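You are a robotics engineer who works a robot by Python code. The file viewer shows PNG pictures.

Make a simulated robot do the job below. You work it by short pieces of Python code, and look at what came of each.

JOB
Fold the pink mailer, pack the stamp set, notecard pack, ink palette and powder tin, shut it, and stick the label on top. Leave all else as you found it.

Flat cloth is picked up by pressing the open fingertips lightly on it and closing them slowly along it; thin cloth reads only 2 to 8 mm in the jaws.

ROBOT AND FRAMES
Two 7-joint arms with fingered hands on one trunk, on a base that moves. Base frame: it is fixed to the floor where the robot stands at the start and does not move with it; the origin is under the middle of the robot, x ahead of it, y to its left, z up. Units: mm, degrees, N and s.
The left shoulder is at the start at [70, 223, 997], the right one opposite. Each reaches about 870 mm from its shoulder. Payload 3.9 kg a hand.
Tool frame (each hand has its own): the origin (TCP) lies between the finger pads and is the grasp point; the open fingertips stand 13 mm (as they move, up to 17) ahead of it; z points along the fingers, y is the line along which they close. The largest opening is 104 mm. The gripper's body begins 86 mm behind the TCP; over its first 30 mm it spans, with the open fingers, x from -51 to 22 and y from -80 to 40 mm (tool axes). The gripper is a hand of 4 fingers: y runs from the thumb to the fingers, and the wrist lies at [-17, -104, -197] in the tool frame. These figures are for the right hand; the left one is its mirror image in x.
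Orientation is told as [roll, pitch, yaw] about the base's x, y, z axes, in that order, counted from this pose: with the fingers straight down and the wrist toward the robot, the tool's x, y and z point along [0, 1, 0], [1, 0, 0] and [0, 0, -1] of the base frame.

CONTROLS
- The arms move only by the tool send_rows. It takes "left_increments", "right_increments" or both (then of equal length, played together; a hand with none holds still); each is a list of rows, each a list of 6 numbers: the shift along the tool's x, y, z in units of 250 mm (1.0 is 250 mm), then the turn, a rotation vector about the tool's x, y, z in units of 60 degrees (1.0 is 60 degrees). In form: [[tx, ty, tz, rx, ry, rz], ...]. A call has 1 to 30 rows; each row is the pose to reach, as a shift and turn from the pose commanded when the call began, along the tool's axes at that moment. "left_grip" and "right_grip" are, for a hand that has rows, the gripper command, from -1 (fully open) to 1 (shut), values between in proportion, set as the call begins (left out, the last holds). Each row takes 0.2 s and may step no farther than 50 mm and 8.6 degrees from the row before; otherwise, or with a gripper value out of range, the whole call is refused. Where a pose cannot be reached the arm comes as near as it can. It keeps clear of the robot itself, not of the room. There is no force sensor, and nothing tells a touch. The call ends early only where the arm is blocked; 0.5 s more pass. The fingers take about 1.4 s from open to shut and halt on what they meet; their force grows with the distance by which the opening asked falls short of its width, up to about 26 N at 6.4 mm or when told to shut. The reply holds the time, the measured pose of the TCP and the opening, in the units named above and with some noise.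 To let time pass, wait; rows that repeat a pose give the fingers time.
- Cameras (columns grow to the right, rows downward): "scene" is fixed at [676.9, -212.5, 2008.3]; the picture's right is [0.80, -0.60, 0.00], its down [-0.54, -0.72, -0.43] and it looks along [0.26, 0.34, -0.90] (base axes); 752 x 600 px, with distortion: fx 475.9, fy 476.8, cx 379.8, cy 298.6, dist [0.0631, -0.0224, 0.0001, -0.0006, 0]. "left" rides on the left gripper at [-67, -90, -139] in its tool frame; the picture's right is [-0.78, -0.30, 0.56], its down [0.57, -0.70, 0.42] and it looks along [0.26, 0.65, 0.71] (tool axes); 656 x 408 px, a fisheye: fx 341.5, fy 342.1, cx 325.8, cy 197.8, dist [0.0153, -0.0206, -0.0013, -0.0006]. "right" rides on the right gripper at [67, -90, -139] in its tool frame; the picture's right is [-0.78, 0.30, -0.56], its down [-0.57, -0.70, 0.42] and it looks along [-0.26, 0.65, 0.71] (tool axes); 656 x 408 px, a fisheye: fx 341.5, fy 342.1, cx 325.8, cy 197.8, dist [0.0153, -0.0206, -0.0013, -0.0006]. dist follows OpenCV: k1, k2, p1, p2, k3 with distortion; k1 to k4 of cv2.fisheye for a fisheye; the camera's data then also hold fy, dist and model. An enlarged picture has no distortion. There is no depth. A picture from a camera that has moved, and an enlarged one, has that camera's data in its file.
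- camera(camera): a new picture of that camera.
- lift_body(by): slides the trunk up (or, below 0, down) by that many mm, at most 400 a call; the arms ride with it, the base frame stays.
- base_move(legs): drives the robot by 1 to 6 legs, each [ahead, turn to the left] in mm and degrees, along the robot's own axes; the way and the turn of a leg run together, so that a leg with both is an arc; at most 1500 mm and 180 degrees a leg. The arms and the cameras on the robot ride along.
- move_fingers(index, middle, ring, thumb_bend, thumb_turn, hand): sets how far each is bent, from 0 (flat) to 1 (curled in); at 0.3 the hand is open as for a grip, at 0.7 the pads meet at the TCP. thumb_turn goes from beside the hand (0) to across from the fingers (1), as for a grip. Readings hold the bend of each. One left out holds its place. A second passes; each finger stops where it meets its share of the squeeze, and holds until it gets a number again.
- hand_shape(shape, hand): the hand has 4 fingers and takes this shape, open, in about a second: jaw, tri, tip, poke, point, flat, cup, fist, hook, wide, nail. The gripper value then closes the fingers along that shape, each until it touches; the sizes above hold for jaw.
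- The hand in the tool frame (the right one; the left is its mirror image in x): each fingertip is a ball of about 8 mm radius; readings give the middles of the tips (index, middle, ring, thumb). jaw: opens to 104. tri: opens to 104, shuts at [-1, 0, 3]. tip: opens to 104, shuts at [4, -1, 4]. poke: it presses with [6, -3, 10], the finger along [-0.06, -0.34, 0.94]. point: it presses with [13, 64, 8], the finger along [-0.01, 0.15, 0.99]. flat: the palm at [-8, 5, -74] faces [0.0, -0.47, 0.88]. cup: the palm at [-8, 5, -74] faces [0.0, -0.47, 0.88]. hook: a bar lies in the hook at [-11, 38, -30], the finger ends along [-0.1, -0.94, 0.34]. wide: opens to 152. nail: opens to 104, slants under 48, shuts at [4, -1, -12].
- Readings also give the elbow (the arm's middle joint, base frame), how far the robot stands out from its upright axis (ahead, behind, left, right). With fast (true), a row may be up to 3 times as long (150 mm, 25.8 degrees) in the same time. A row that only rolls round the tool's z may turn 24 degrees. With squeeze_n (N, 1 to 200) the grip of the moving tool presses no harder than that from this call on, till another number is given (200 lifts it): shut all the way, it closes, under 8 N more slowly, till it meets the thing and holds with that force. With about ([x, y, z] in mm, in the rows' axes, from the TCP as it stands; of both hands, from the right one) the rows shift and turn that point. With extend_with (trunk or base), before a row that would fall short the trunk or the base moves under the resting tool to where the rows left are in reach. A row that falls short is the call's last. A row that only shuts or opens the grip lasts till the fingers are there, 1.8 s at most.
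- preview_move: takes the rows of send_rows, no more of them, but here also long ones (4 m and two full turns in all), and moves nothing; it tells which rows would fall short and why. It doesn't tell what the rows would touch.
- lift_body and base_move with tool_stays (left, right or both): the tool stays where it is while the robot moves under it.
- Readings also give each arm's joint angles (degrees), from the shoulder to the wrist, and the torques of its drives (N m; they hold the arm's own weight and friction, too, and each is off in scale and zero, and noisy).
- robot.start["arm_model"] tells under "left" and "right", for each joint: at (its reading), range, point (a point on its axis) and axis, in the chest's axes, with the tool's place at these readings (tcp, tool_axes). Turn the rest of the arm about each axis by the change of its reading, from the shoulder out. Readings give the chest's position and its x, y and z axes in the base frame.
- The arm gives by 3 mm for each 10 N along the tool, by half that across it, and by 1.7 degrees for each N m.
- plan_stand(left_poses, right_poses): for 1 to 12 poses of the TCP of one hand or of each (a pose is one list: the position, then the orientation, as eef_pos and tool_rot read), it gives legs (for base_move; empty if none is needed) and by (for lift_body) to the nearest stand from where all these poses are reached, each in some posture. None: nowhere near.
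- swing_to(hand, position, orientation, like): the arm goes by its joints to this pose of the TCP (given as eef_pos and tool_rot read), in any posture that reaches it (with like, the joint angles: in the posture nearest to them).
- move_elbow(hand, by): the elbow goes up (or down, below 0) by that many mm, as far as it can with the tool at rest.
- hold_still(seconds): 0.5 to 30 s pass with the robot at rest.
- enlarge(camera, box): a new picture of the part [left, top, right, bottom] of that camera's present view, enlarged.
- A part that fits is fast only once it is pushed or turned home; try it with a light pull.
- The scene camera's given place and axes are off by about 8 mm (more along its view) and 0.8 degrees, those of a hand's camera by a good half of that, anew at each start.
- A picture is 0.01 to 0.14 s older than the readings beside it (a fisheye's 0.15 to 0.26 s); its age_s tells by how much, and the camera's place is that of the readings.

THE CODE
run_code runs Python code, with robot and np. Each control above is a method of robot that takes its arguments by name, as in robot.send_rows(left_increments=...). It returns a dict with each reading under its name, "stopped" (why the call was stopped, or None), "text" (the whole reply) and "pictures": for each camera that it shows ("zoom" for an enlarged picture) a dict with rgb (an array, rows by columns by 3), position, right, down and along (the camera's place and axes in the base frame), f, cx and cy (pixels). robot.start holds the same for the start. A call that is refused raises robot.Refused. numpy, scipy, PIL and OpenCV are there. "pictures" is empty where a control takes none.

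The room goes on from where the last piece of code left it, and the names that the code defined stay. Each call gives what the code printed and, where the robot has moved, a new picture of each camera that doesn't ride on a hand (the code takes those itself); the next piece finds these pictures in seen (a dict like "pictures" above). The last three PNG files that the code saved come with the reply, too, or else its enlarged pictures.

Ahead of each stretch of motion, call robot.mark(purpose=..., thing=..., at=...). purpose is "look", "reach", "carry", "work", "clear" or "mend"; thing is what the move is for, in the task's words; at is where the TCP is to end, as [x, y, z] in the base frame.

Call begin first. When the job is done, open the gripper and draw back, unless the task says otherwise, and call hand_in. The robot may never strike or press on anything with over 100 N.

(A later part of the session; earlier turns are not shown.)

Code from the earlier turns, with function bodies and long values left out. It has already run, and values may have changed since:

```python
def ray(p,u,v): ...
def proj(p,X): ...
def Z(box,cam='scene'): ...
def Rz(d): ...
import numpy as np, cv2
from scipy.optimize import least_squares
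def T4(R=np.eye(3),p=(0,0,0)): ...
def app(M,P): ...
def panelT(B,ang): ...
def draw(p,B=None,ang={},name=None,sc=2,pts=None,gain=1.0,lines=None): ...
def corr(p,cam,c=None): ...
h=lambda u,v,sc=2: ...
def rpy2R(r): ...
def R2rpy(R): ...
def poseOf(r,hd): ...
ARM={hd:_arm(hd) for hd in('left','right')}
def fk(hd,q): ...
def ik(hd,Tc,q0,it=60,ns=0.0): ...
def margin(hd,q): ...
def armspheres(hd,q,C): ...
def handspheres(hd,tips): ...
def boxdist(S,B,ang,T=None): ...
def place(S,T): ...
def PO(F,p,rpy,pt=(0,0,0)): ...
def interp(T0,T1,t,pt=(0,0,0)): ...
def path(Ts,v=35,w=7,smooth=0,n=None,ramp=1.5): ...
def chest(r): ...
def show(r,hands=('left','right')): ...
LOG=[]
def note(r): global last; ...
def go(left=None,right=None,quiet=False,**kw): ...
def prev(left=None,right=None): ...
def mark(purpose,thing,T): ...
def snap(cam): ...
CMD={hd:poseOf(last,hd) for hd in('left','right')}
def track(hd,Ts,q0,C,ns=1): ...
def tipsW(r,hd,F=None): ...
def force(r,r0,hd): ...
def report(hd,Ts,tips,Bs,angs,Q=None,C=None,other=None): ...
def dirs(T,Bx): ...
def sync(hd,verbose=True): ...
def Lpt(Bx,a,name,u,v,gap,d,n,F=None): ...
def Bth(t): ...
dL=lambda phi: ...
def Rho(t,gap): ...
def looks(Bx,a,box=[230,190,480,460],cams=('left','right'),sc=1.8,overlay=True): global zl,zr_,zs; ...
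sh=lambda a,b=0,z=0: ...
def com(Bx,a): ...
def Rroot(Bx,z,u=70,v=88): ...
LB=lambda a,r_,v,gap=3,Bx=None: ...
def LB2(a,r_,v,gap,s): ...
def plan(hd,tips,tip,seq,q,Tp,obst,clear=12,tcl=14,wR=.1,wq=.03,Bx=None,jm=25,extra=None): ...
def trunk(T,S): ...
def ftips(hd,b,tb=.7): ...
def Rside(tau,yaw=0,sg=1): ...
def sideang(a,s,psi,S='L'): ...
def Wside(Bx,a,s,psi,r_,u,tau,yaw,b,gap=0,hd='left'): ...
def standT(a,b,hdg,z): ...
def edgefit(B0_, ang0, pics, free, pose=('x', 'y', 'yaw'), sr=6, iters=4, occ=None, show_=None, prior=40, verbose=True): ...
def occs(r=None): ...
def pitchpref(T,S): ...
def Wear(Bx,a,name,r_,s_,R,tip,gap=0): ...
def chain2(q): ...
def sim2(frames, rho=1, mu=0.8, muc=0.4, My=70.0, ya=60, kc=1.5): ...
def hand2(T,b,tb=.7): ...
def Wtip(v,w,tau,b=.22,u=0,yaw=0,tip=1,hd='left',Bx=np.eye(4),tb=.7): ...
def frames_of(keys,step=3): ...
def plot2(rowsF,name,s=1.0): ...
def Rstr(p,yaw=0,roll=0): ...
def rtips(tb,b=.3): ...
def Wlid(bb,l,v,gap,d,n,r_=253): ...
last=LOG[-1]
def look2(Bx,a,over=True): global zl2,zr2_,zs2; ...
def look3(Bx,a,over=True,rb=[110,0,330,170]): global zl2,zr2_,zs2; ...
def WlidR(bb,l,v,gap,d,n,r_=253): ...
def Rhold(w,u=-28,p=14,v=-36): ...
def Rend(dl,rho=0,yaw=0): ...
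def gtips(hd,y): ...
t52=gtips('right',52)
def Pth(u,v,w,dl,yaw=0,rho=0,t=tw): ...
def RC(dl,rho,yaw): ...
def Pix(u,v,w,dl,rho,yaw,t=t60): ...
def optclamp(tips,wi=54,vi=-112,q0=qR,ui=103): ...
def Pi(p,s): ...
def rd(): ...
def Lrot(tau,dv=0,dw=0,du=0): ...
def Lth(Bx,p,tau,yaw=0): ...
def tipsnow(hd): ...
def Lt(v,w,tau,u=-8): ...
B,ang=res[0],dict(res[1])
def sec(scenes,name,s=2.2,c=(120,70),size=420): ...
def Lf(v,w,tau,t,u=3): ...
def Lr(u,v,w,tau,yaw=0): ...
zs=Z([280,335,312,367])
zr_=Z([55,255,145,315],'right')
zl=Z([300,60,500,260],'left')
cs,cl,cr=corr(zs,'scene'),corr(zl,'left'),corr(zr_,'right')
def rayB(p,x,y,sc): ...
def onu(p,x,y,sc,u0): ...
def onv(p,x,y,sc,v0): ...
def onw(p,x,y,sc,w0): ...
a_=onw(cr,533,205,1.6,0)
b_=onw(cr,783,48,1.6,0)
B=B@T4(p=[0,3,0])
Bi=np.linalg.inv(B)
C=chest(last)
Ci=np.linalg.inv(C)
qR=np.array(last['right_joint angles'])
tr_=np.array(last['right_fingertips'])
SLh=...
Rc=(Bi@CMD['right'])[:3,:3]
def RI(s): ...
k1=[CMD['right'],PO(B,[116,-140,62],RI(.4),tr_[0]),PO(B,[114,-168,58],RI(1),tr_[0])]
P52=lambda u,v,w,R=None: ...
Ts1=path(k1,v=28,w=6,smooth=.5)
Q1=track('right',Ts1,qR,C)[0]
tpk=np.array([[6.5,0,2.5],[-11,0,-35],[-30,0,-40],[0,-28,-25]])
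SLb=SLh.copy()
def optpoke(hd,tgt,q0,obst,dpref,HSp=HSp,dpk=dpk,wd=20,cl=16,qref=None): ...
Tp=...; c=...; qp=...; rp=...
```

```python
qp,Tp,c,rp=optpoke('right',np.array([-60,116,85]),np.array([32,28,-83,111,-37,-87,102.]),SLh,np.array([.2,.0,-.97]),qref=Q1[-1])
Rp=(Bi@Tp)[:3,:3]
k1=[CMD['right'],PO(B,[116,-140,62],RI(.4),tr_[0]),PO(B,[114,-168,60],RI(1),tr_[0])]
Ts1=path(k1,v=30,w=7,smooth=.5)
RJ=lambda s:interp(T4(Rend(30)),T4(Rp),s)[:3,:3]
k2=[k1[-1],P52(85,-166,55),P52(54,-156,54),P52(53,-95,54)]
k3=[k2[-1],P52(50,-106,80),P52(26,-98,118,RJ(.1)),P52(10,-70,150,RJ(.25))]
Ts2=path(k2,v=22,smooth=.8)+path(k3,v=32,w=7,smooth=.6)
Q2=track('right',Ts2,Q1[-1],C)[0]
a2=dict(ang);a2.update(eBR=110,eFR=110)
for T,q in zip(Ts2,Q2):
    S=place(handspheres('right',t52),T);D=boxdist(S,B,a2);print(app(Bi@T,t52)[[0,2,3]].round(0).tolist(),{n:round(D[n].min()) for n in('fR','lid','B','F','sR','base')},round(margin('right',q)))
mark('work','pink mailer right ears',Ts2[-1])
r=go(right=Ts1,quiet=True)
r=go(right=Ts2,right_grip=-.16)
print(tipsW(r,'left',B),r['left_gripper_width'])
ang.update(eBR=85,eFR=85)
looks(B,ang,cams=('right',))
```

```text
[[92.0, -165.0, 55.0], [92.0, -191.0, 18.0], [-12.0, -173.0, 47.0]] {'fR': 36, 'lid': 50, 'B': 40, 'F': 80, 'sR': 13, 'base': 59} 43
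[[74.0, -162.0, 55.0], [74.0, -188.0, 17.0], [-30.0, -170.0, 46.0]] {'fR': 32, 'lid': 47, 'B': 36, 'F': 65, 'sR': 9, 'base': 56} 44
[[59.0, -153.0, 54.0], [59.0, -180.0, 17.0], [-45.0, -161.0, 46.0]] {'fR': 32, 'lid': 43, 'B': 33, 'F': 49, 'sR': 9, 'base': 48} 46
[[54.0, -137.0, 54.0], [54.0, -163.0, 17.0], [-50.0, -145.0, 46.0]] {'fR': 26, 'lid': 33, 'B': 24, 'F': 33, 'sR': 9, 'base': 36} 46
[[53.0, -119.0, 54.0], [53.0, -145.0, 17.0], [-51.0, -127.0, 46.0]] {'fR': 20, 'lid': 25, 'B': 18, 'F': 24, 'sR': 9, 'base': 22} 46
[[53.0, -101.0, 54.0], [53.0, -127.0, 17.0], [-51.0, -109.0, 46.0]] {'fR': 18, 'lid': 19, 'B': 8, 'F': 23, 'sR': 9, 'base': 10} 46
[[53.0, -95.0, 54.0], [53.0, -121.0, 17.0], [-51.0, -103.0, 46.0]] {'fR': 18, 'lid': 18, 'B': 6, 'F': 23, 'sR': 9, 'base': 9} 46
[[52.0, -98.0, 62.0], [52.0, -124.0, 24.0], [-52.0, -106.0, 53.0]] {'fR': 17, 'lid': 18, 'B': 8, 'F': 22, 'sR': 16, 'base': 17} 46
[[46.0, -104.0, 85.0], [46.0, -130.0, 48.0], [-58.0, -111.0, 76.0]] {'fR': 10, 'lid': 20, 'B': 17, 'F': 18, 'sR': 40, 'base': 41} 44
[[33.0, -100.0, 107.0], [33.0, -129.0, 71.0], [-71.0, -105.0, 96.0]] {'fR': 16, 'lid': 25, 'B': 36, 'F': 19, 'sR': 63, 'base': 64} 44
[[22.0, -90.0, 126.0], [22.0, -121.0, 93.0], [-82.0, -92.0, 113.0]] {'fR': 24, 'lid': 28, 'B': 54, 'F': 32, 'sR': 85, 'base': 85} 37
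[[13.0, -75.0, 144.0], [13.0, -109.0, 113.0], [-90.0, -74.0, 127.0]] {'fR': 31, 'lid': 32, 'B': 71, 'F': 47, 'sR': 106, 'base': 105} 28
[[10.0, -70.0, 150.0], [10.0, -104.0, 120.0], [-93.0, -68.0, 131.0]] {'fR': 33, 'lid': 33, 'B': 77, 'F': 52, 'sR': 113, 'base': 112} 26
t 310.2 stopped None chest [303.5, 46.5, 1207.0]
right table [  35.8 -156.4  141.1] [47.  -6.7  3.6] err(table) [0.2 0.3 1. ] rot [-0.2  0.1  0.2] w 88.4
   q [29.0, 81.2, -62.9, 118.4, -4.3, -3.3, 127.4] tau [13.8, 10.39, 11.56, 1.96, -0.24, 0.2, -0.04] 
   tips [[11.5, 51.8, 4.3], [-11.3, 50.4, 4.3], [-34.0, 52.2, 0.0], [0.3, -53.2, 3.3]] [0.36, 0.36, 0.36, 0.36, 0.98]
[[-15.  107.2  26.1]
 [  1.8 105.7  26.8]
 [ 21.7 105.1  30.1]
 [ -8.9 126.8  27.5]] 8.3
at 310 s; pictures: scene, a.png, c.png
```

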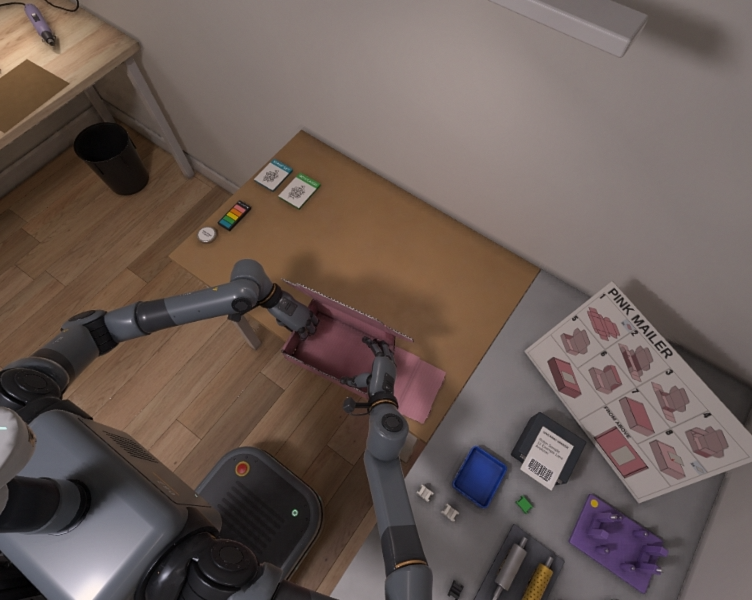

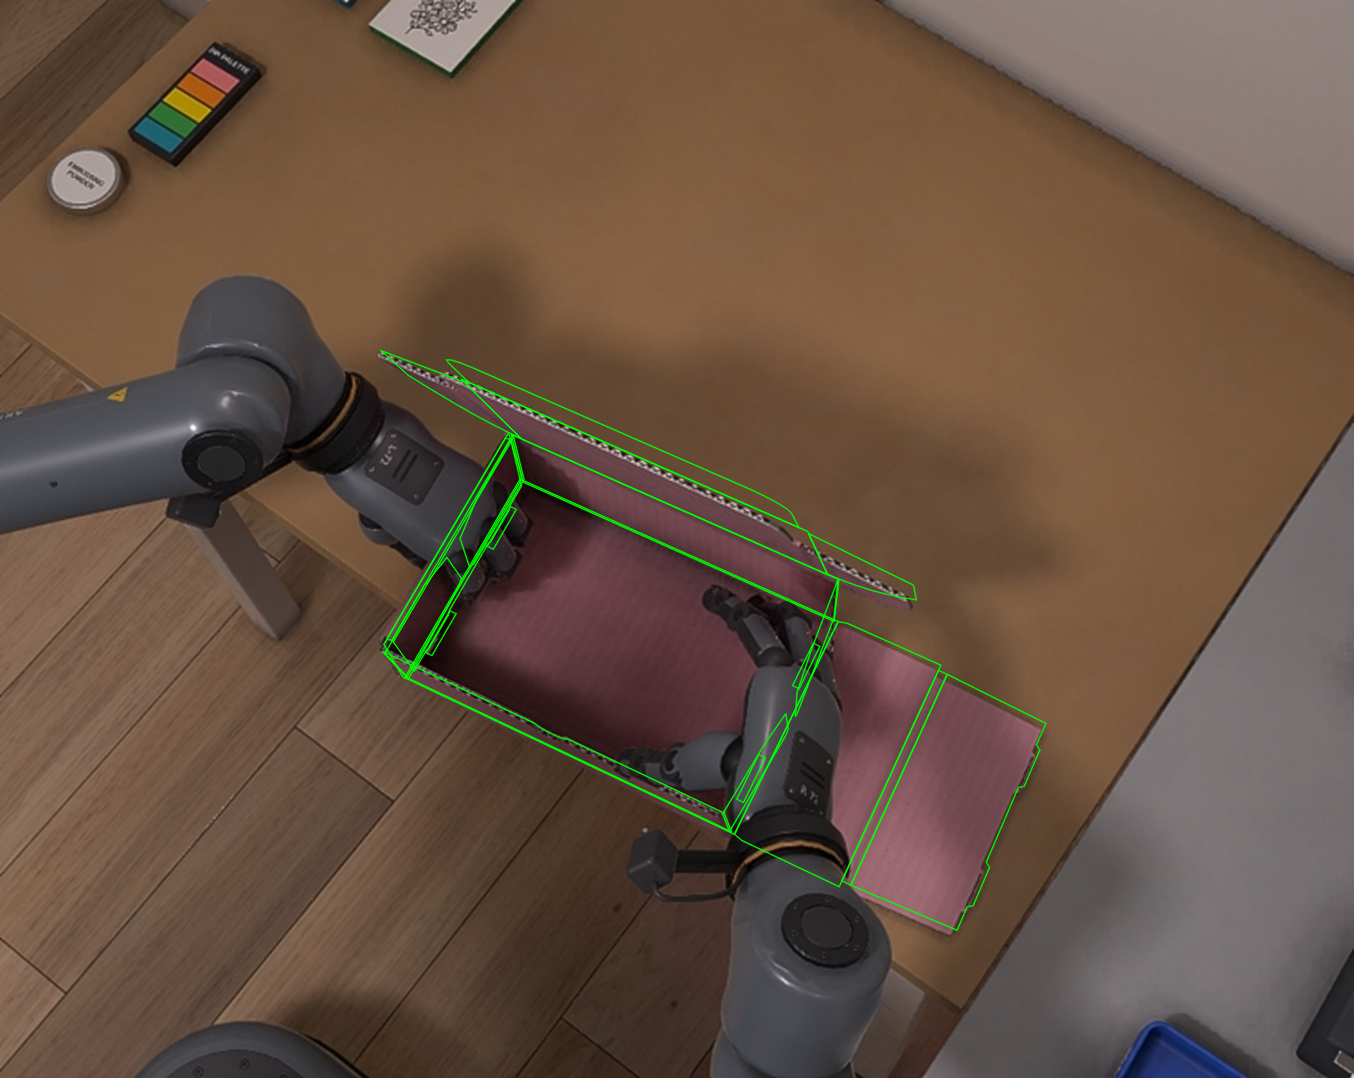

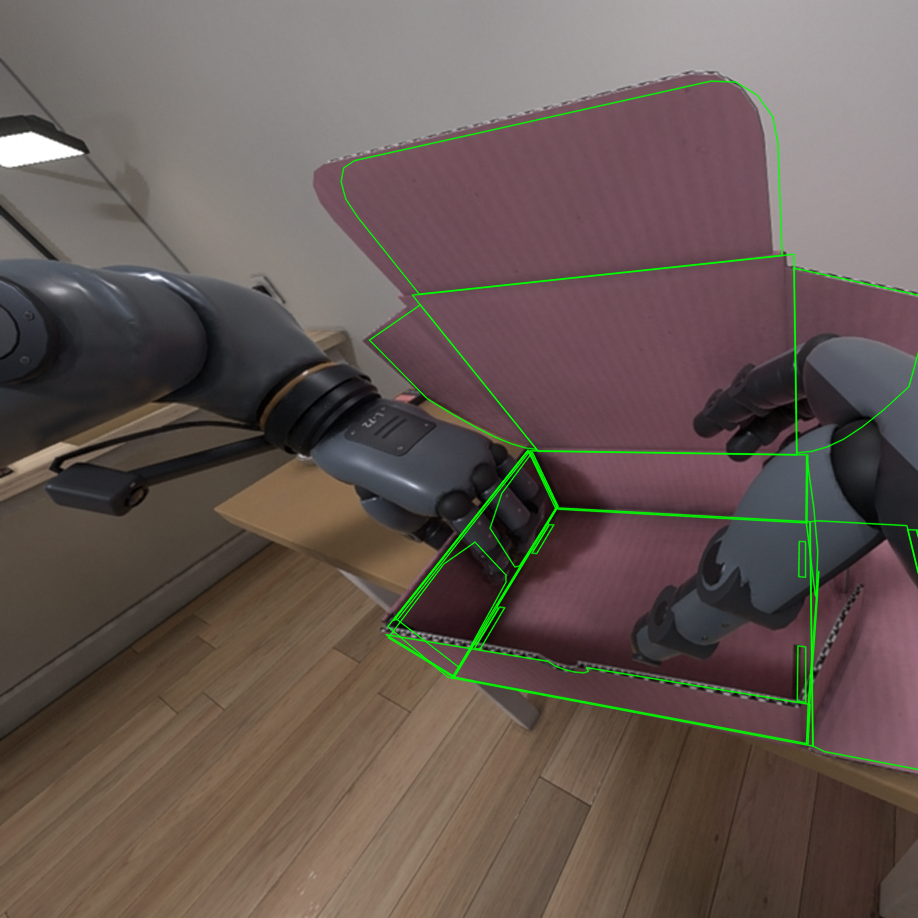

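```python
print([ (r_['t'],[k for k in r_ if k not in LOG[0] and not k.startswith('left') and not k.startswith('right')]) for r_ in LOG[-4:]])
zr_=snap('right');p=corr(zr_,'right')
print(proj(p,app(B,[[-41,113,0],[41,113,0],[-76,117,74]])))
uv=np.array(proj(p,app(B,[[0,113,25]]))).ravel();x,y=int(uv[0]),int(uv[1])
zr_=Z([x-55,y-55,x+55,y+55],'right');draw(corr(zr_,'right'),None,{},'c.png',sc=1.8,gain=2.2)
zs=Z([280,335,312,367]);draw(corr(zs,'scene'),None,ang,'a.png',sc=1.4,gain=1.9)
```

```text
[(303.9, []), (305.1, []), (307.2, []), (310.2, [])]
[[177.5 336.5]
 [208.1 277.5]
 [119.5 323.2]]
at 310 s; pictures: c.png, a.png
```

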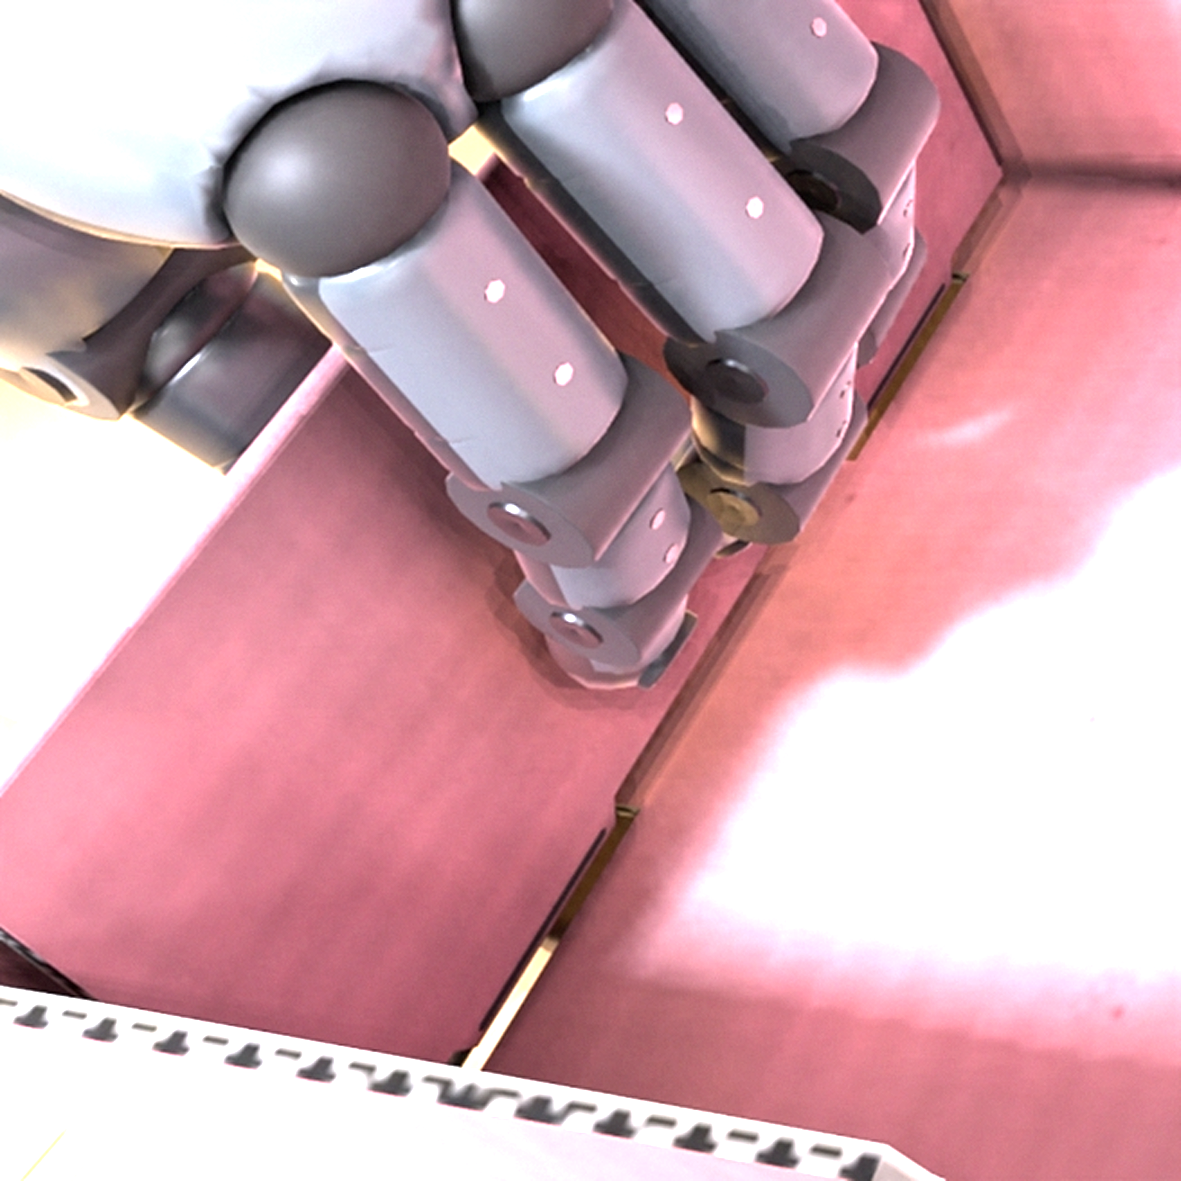

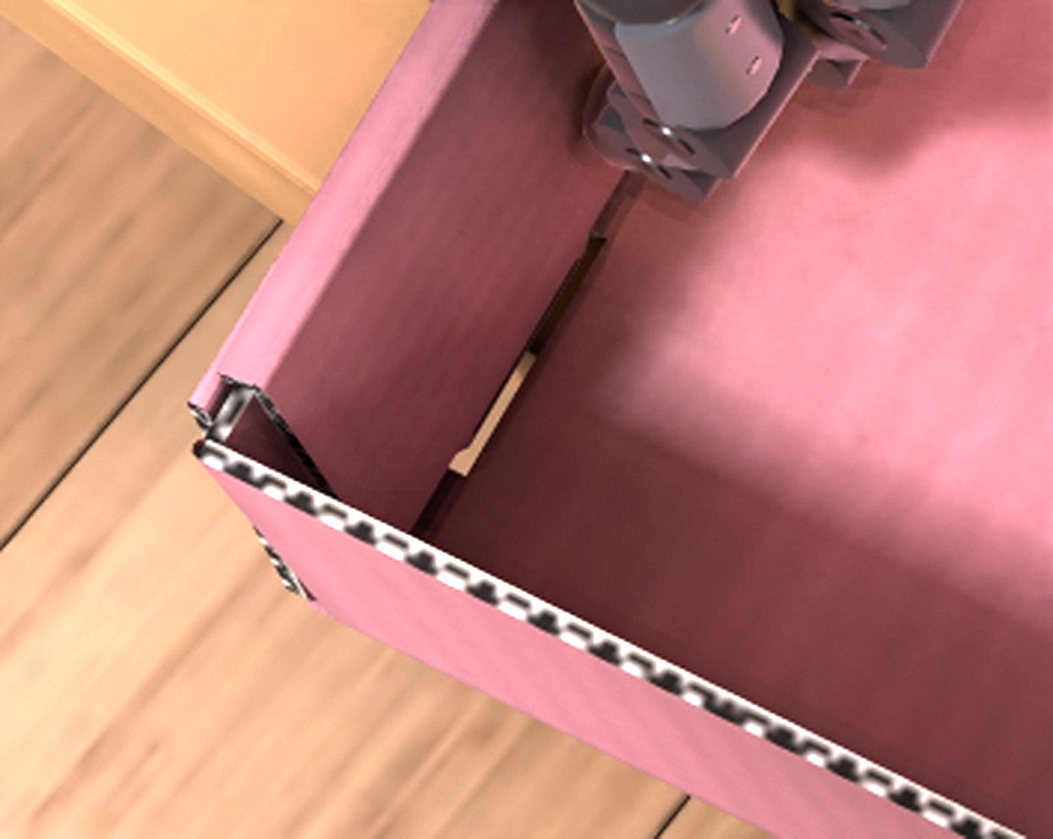

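```python
mark('reach','pink mailer left inner wall',Tp)
r=note(robot.hand_shape(shape='poke',hand='right'));tpk=np.array(r['right_fingertips']);print(tpk,r['right_bend'])
HSp=handspheres('right',tpk)
qR=np.array(last['right_joint angles'])
Ppk=lambda u,v,w,R=Rp:PO(B,[u,v,w],R,tpk[0])
Rn=(Bi@CMD['right'])[:3,:3];RK=lambda s:interp(T4(Rn),T4(Rp),s)[:3,:3]
k=[CMD['right'],Ppk(-62,20,140,RK(.6)),Ppk(-66,100,122,RK(.95)),Ppk(-61,115.5,98)]
Ts=path(k,v=36,w=7.5,smooth=.7);Q=track('right',Ts,qR,C)[0]
SLh=np.vstack([place(handspheres('left',np.array(last['left_fingertips'])),poseOf(last,'left')),armspheres('left',np.array(last['left_joint angles']),C)])
report('right',Ts,tpk,B,ang,Q,C,SLh)
_=prev(right=Ts)
```

```text
[[  6.5  -6.8   1.8]
 [-11.5  -3.5 -40.5]
 [-30.   -6.4 -47.9]
 [ 17.6   1.7 -35.3]] [0.73, 0.9, 0.91, 1.0, 0.85]
0 eFR:60#23 lid:61#14 fR:62#14 | table 133#23 jm 24 [ 29.  81. -63. 120.  -6.  -7. 127.] other 139
1 lid:66#14 F:68#0 eFR:70#23 | table 135#0 jm 19 [ 30.  79. -65. 125.  -9. -20. 126.] other 121
2 F:66#0 lid:71#14 T:77#12 | table 134#0 jm 14 [ 33.  76. -69. 130. -11. -33. 123.] other 103
3 F:66#0 lid:76#14 T:81#13 | table 134#0 jm 12 [ 35.  71. -72. 132. -14. -47. 119.] other 85
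4 F:62#0 lid:81#14 T:85#14 | table 132#0 jm 11 [ 37.  63. -76. 133. -17. -60. 115.] other 67
5 F:56#0 rL:77#0 iL:77#0 | table 127#0 jm 14 [ 39.  53. -81. 130. -21. -74. 111.] other 45
6 F:49#0 rL:50#0 iL:50#0 | table 120#0 jm 19 [ 41.  42. -85. 125. -25. -85. 108.] other 29
7 rL:23#0 iL:23#0 sL:27#0 | table 102#0 jm 23 [ 43.  32. -88. 117. -28. -92. 107.] other 24
8 rL:14#0 iL:14#0 sL:17#0 | table 93#0 jm 23 [ 43.  30. -89. 114. -29. -92. 107.] other 21
every row is in reach
at 312 s; pictures: scene
```

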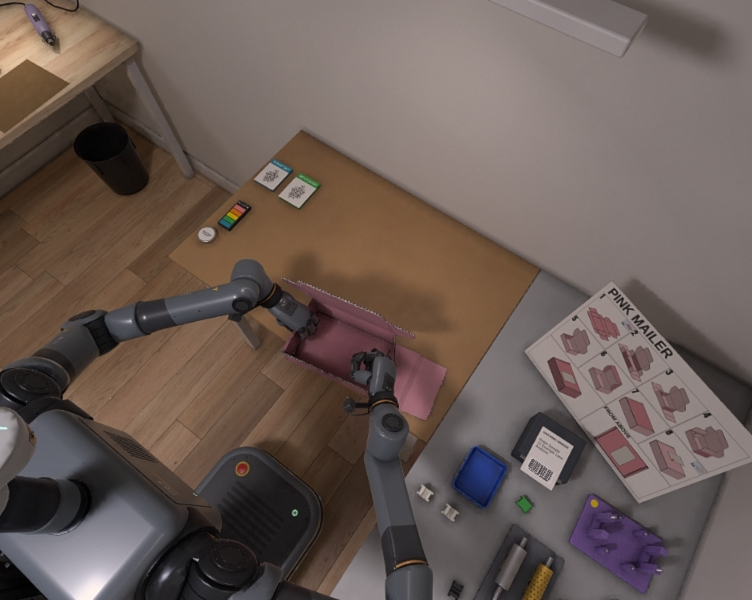

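```python
k=[CMD['right'],Ppk(-40,10,125,RK(.55)),Ppk(-64,92,114,RK(.92)),Ppk(-61,115.5,97)]
Ts=path(k,v=36,w=7.5,smooth=.7);Q=track('right',Ts,qR,C)[0]
report('right',Ts,tpk,B,ang,Q,C,SLh)
r=go(right=Ts);rr0=r
print(tipsW(r,'left',B),tipsW(r,'right',B))
zs=Z([265,300,345,380]);draw(corr(zs,'scene'),B,ang,'a.png',sc=1.5,gain=1.5,pts=tipsW(r,'right')[:1])
zr_=Z([200,80,440,320],'right');draw(corr(zr_,'right'),B,ang,'c.png',sc=1.6,gain=1.5,pts=tipsW(r,'right')[:1])
zl=Z([300,30,540,270],'left');draw(corr(zl,'left'),B,ang,'b.png',sc=1.6,gain=1.3,pts=tipsW(r,'right')[:1])
```

```text
0 eFR:59#23 lid:60#14 fR:60#14 | table 131#23 jm 24 [ 29.  81. -63. 120.  -6.  -7. 127.] other 139
1 lid:60#14 fR:64#12 eFR:65#23 | table 130#0 jm 21 [ 31.  78. -66. 123.  -9. -19. 125.] other 120
2 lid:61#14 F:64#0 T:69#11 | table 126#0 jm 18 [ 33.  74. -69. 126. -11. -31. 123.] other 100
3 lid:62#14 F:63#0 T:71#12 | table 122#0 jm 16 [ 36.  69. -73. 128. -14. -44. 120.] other 80
4 F:58#0 lid:66#14 T:76#12 | table 118#0 jm 16 [ 37.  62. -76. 128. -17. -56. 116.] other 58
5 F:50#0 rL:72#0 iL:72#0 | table 114#0 jm 17 [ 39.  53. -80. 127. -21. -70. 113.] other 35
6 F:42#0 rL:46#0 iL:46#0 | table 110#0 jm 21 [ 40.  43. -84. 123. -25. -82. 109.] other 22
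7 rL:20#0 iL:20#0 sL:25#0 | table 98#0 jm 25 [ 42.  33. -88. 117. -28. -90. 107.] other 23
8 rL:13#0 iL:13#0 sL:16#0 | table 92#0 jm 23 [ 42.  30. -88. 114. -29. -92. 107.] other 21
t 314.1 stopped None chest [304.0, 46.2, 1205.6]
right table [-11.   19.9 102.2] [  9.2 -33.2  -6.3] err(table) [ 2.3  0.4 -0.9] rot [-0.   0.1  0.4] w 0.2
   q [42.0, 29.9, -88.4, 113.8, -29.1, -92.1, 107.2] tau [13.01, 0.68, 9.86, 4.29, -1.27, -0.08, 0.13] 
   tips [[5.2, -11.9, -2.2], [-11.2, -3.8, -46.2], [-30.3, -6.2, -54.0], [17.1, -1.1, -33.8]] [0.75, 0.93, 0.95, 1.0, 0.85]
[[-12.8 105.7  27. ]
 [  4.  104.3  27.7]
 [ 23.9 103.7  31. ]
 [ -6.7 125.3  28.4]] [[-65.2 115.5  96.5]
 [-86.9  97.8 135.1]
 [-97.1  79.9 137.7]
 [-72.  124.6 130.1]]
at 314 s; pictures: scene, a.png, c.png, b.png
```

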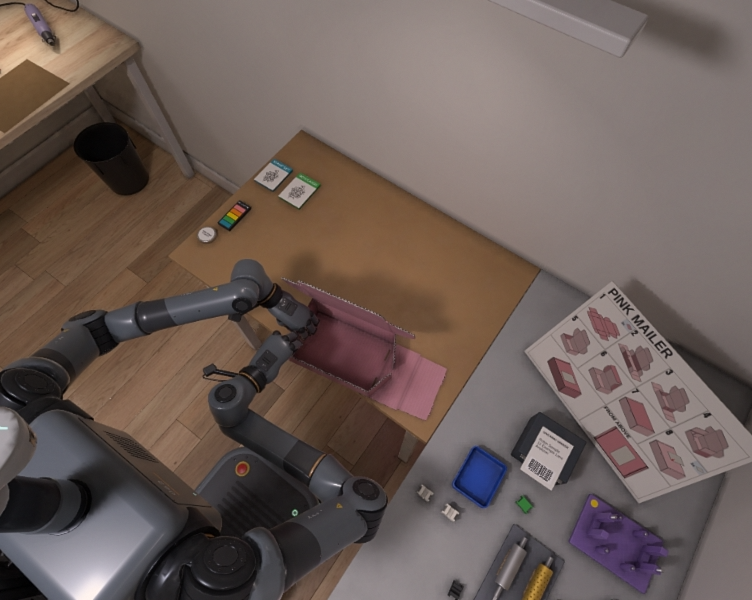

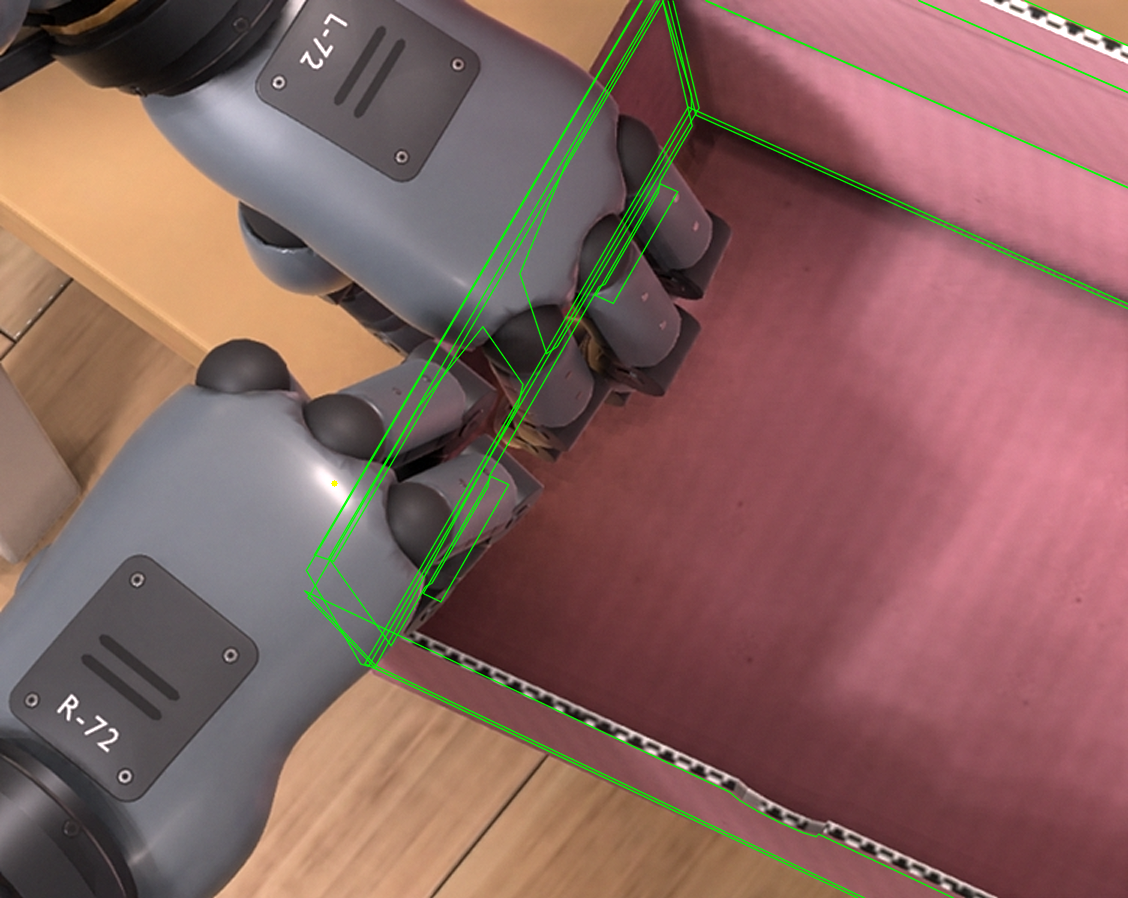

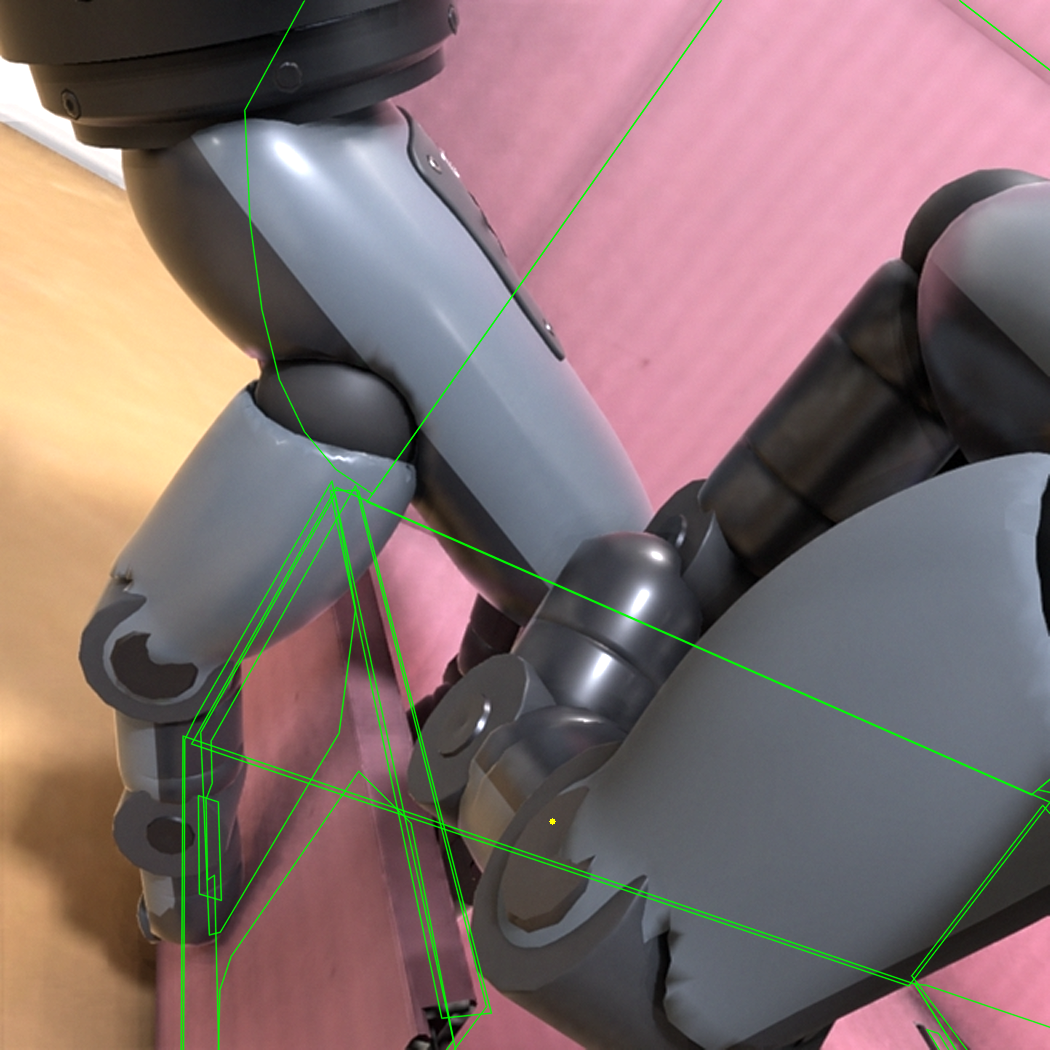

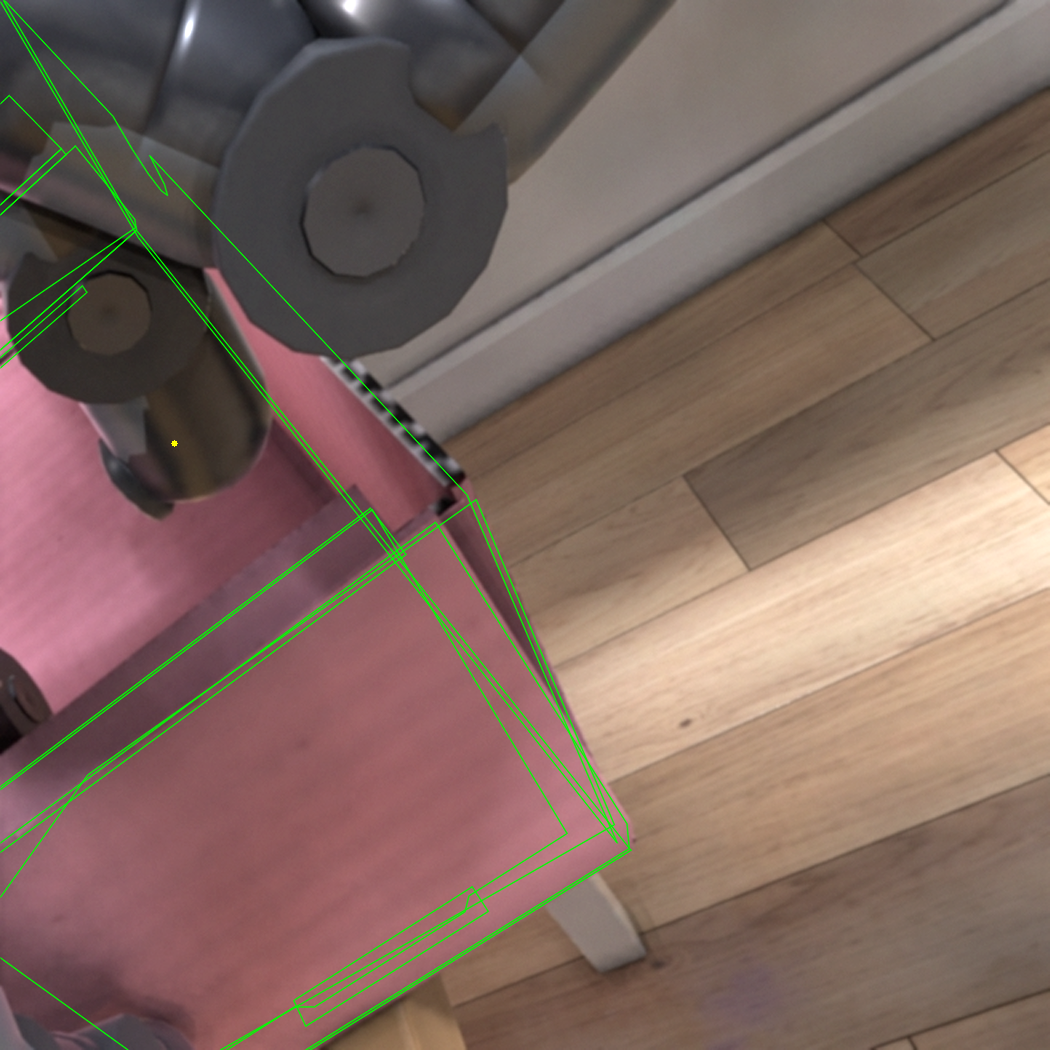

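```python
tpk=np.array(last['right_fingertips'])
mark('work','pink mailer left inner wall',Ppk(-56,116.3,74))
r=go(left=[CMD['left']],left_grip=1,squeeze_n=10,quiet=True)
Ts=[Ppk(-58,116.3,91),Ppk(-56,116.3,85),Ppk(-56,116.3,80),Ppk(-56,116.3,76),Ppk(-56,116.3,74)]
r=go(right=Ts)
show(r,['left']);print(force(r,rr0,'right'),force(r,rr0,'left'));print(tipsW(r,'left',B),tipsW(r,'right',B));print([k for k in r if k not in LOG[0]]);print(r['text'][:200])
zs=Z([280,320,330,370]);draw(corr(zs,'scene'),None,ang,'a.png',sc=1.5,gain=1.7)
zl=Z([300,30,540,270],'left');draw(corr(zl,'left'),None,ang,'b.png',sc=1.6,gain=1.3)
zr_=Z([200,180,420,400],'right');draw(corr(zr_,'right'),None,ang,'c.png',sc=1.5,gain=1.5)
```

```text
t 316.4 stopped None chest [302.4, 45.7, 1205.7]
right table [-3.8 24.9 87.2] [  9.8 -33.5  -6.3] err(table) [-1.8  2.5  7.5] rot [-0.3  0.7  0.4] w 0.2
   q [42.1, 29.2, -89.2, 110.2, -29.5, -89.7, 109.7] tau [7.06, 3.12, 2.83, 1.15, 1.92, 0.2, -0.15] 
   tips [[6.7, -9.2, -1.1], [-11.2, -3.8, -46.2], [-30.3, -6.2, -54.0], [17.1, -1.1, -33.8]] [0.74, 0.93, 0.95, 1.0, 0.85]
t 316.4 stopped None chest [302.4, 45.7, 1205.7]
left table [35.4 34.3 30.8] [  0.3  -4.  -79.8] err(table) [ 0.9 -0.6  3.1] rot [-0.   0.3  0.3] w 8.3
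   q [25.5, 37.4, -35.4, 104.1, 69.9, -66.4, -38.0] tau [10.28, 4.05, 5.04, 5.7, -0.1, -0.43, 0.07] 
   tips [[-6.6, 6.7, 4.2], [10.9, 6.9, 3.2], [30.0, 9.0, -0.9], [0.0, -14.6, 2.2]] [0.7, 0.7, 0.7, 0.64, 1.0]
[ 4.2  1.7 14.6] [ 3.7 -2.  -3.1]
[[-13.9 106.3  25.3]
 [  3.6 106.1  26.4]
 [ 22.7 104.2  30.8]
 [ -7.2 127.7  25.9]] [[-54.2 120.   82.3]
 [-79.1 101.1 119.8]
 [-89.2  83.1 122.2]
 [-64.3 127.9 115.1]]
["right joints allow a turn about the tool's z of", 'pictures']
t: 316.4
left_eef_pos: [785.1, 263.8, 830.8]
left_tool_rot: [0.3, -4.0, -62.8]
left_gripper_width: 8.3
left_shape: jaw
left_bend: [0.7, 0.7, 0.7, 0.64, 1.0]
left_fingertips: [[-6.6, 6.7, 4.2], [10.9,
at 316 s; pictures: scene, a.png, b.png, c.png
```

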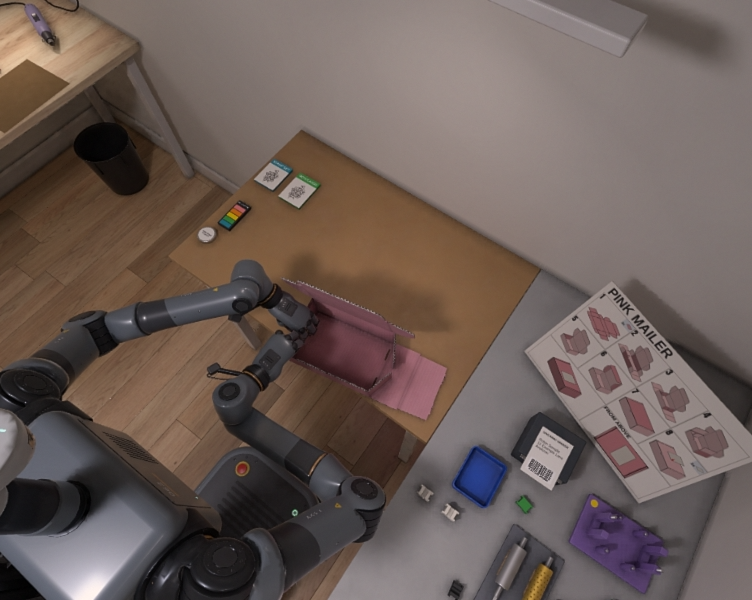

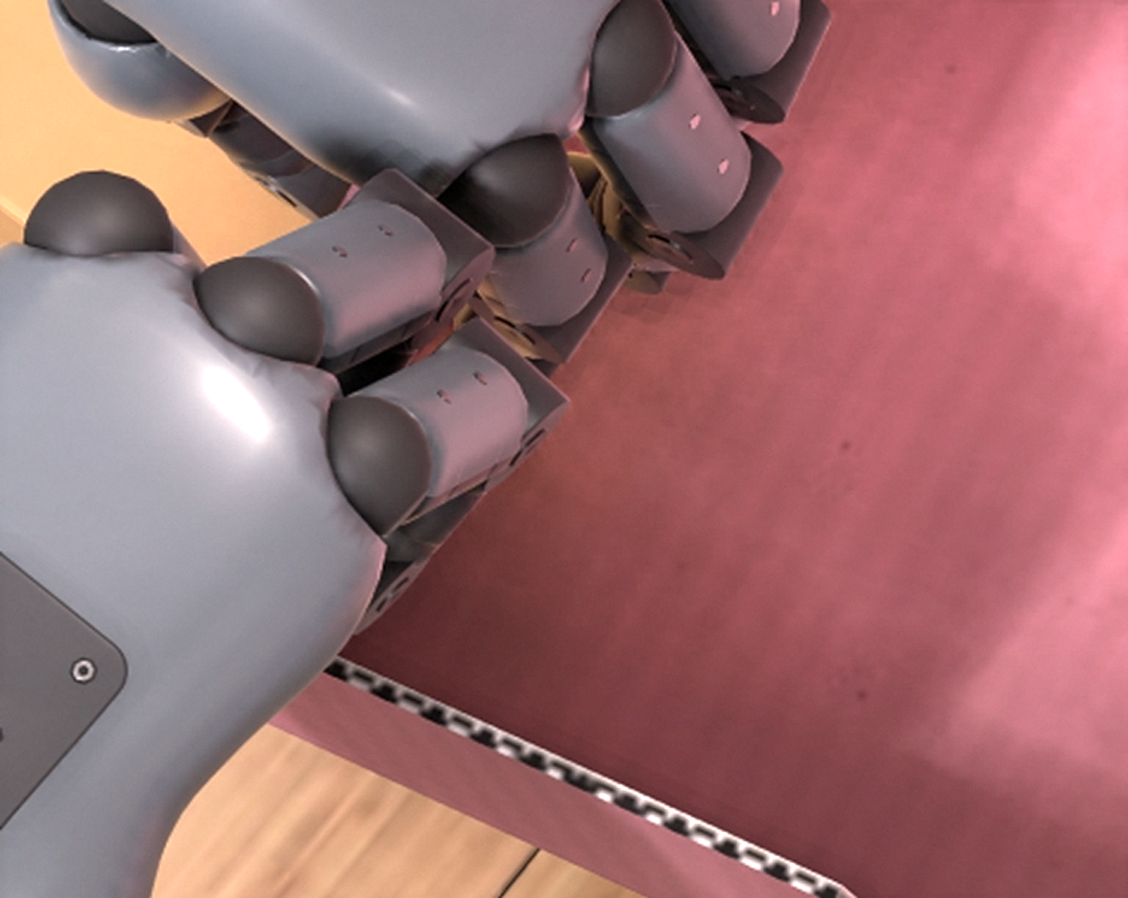

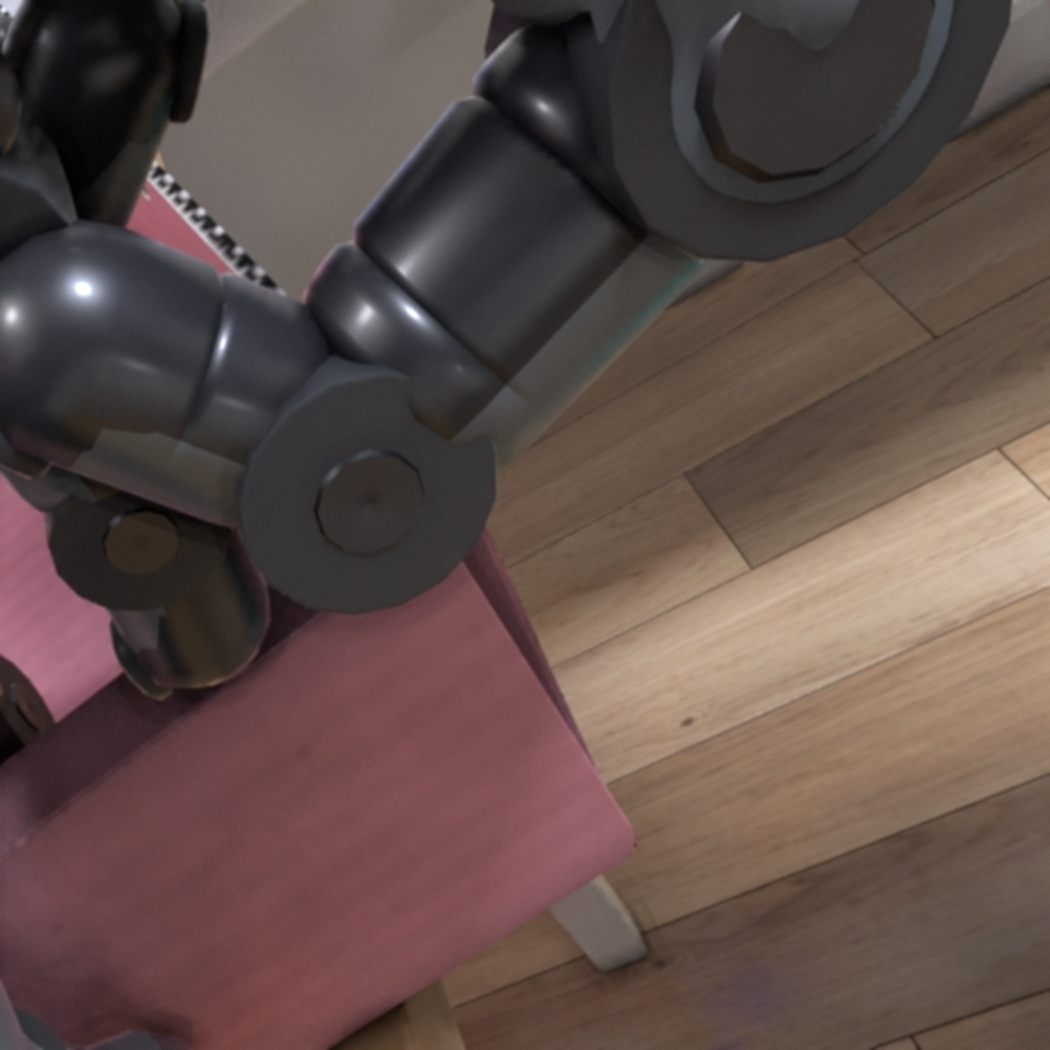

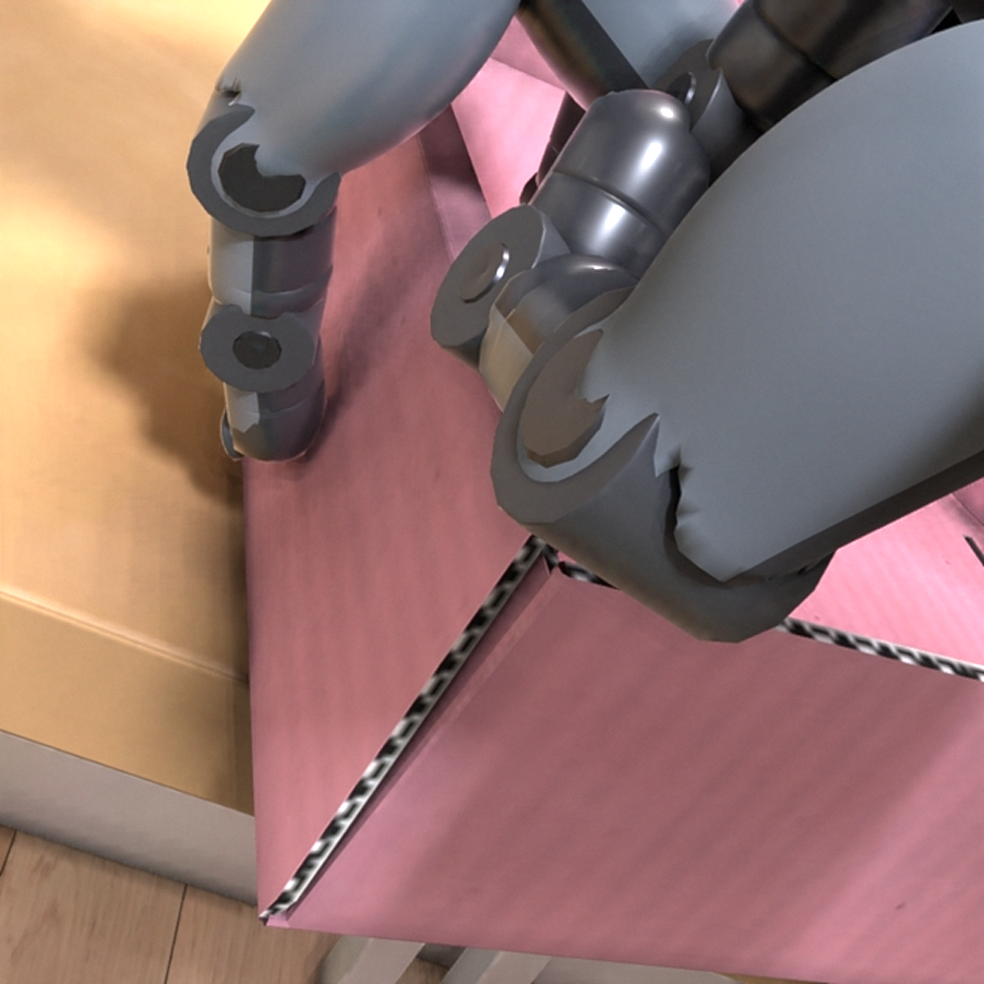

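```python
Ts=[Ppk(-57,113.5,75),Ppk(-57,111.5,73)]
r=go(right=Ts)
show(r,['left']);print(force(r,rr0,'right'),force(r,rr0,'left'));print(tipsW(r,'left',B),tipsW(r,'right',B));print([k for k in r if k not in LOG[0]]);print(r['text'][:100])
zl=Z([300,30,540,270],'left');draw(corr(zl,'left'),None,ang,'b.png',sc=1.6,gain=1.3)
zr_=Z([200,180,420,400],'right');draw(corr(zr_,'right'),None,ang,'c.png',sc=1.5,gain=1.5)
```

```text
t 317.3 stopped None chest [303.2, 46.3, 1206.8]
right table [-4.1 20.7 88.6] [ 10.1 -33.4  -6.4] err(table) [-1.9  3.2  9.9] rot [-0.2  1.   0.5] w 0.2
   q [41.9, 29.9, -89.1, 110.6, -29.8, -89.1, 109.9] tau [6.27, 6.2, 3.21, 0.08, 2.25, -0.5, -0.32] 
   tips [[6.3, -9.5, -1.1], [-11.2, -3.8, -46.2], [-30.3, -6.2, -54.0], [18.3, 2.1, -32.7]] [0.74, 0.93, 0.95, 1.0, 0.85]
t 317.3 stopped None chest [303.2, 46.3, 1206.8]
left table [35.4 34.6 30.3] [  0.4  -4.  -79.5] err(table) [ 0.9 -0.3  2.6] rot [-0.   0.4  0.1] w 7.9
   q [25.5, 37.3, -35.4, 104.1, 69.9, -66.4, -38.0] tau [10.87, 4.84, 5.74, 5.67, -0.26, -0.47, 0.15] 
   tips [[-7.6, 8.0, 4.3], [10.6, 8.1, 4.5], [30.1, 9.0, 0.3], [0.0, -14.6, 2.2]] [0.7, 0.7, 0.7, 0.64, 1.0]
[ 2.7  5.  15.6] [ 3.9 -3.4 -4.8]
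[[-14.8 105.3  24.8]
 [  3.4 105.2  24.7]
 [ 22.9 104.6  29.1]
 [ -7.2 128.   25.4]] [[-55.5 115.5  83.5]
 [-80.1  96.8 121.1]
 [-90.2  78.7 123.4]
 [-61.9 124.1 117.6]]
["right joints allow a turn about the tool's z of", 'pictures']
t: 317.3
left_eef_pos: [785.0, 264.1, 830.3]
left_tool_rot: [0.4, -4.0, -62.6]
left_gripper_width: 7
at 317 s; pictures: scene, b.png, c.png
```

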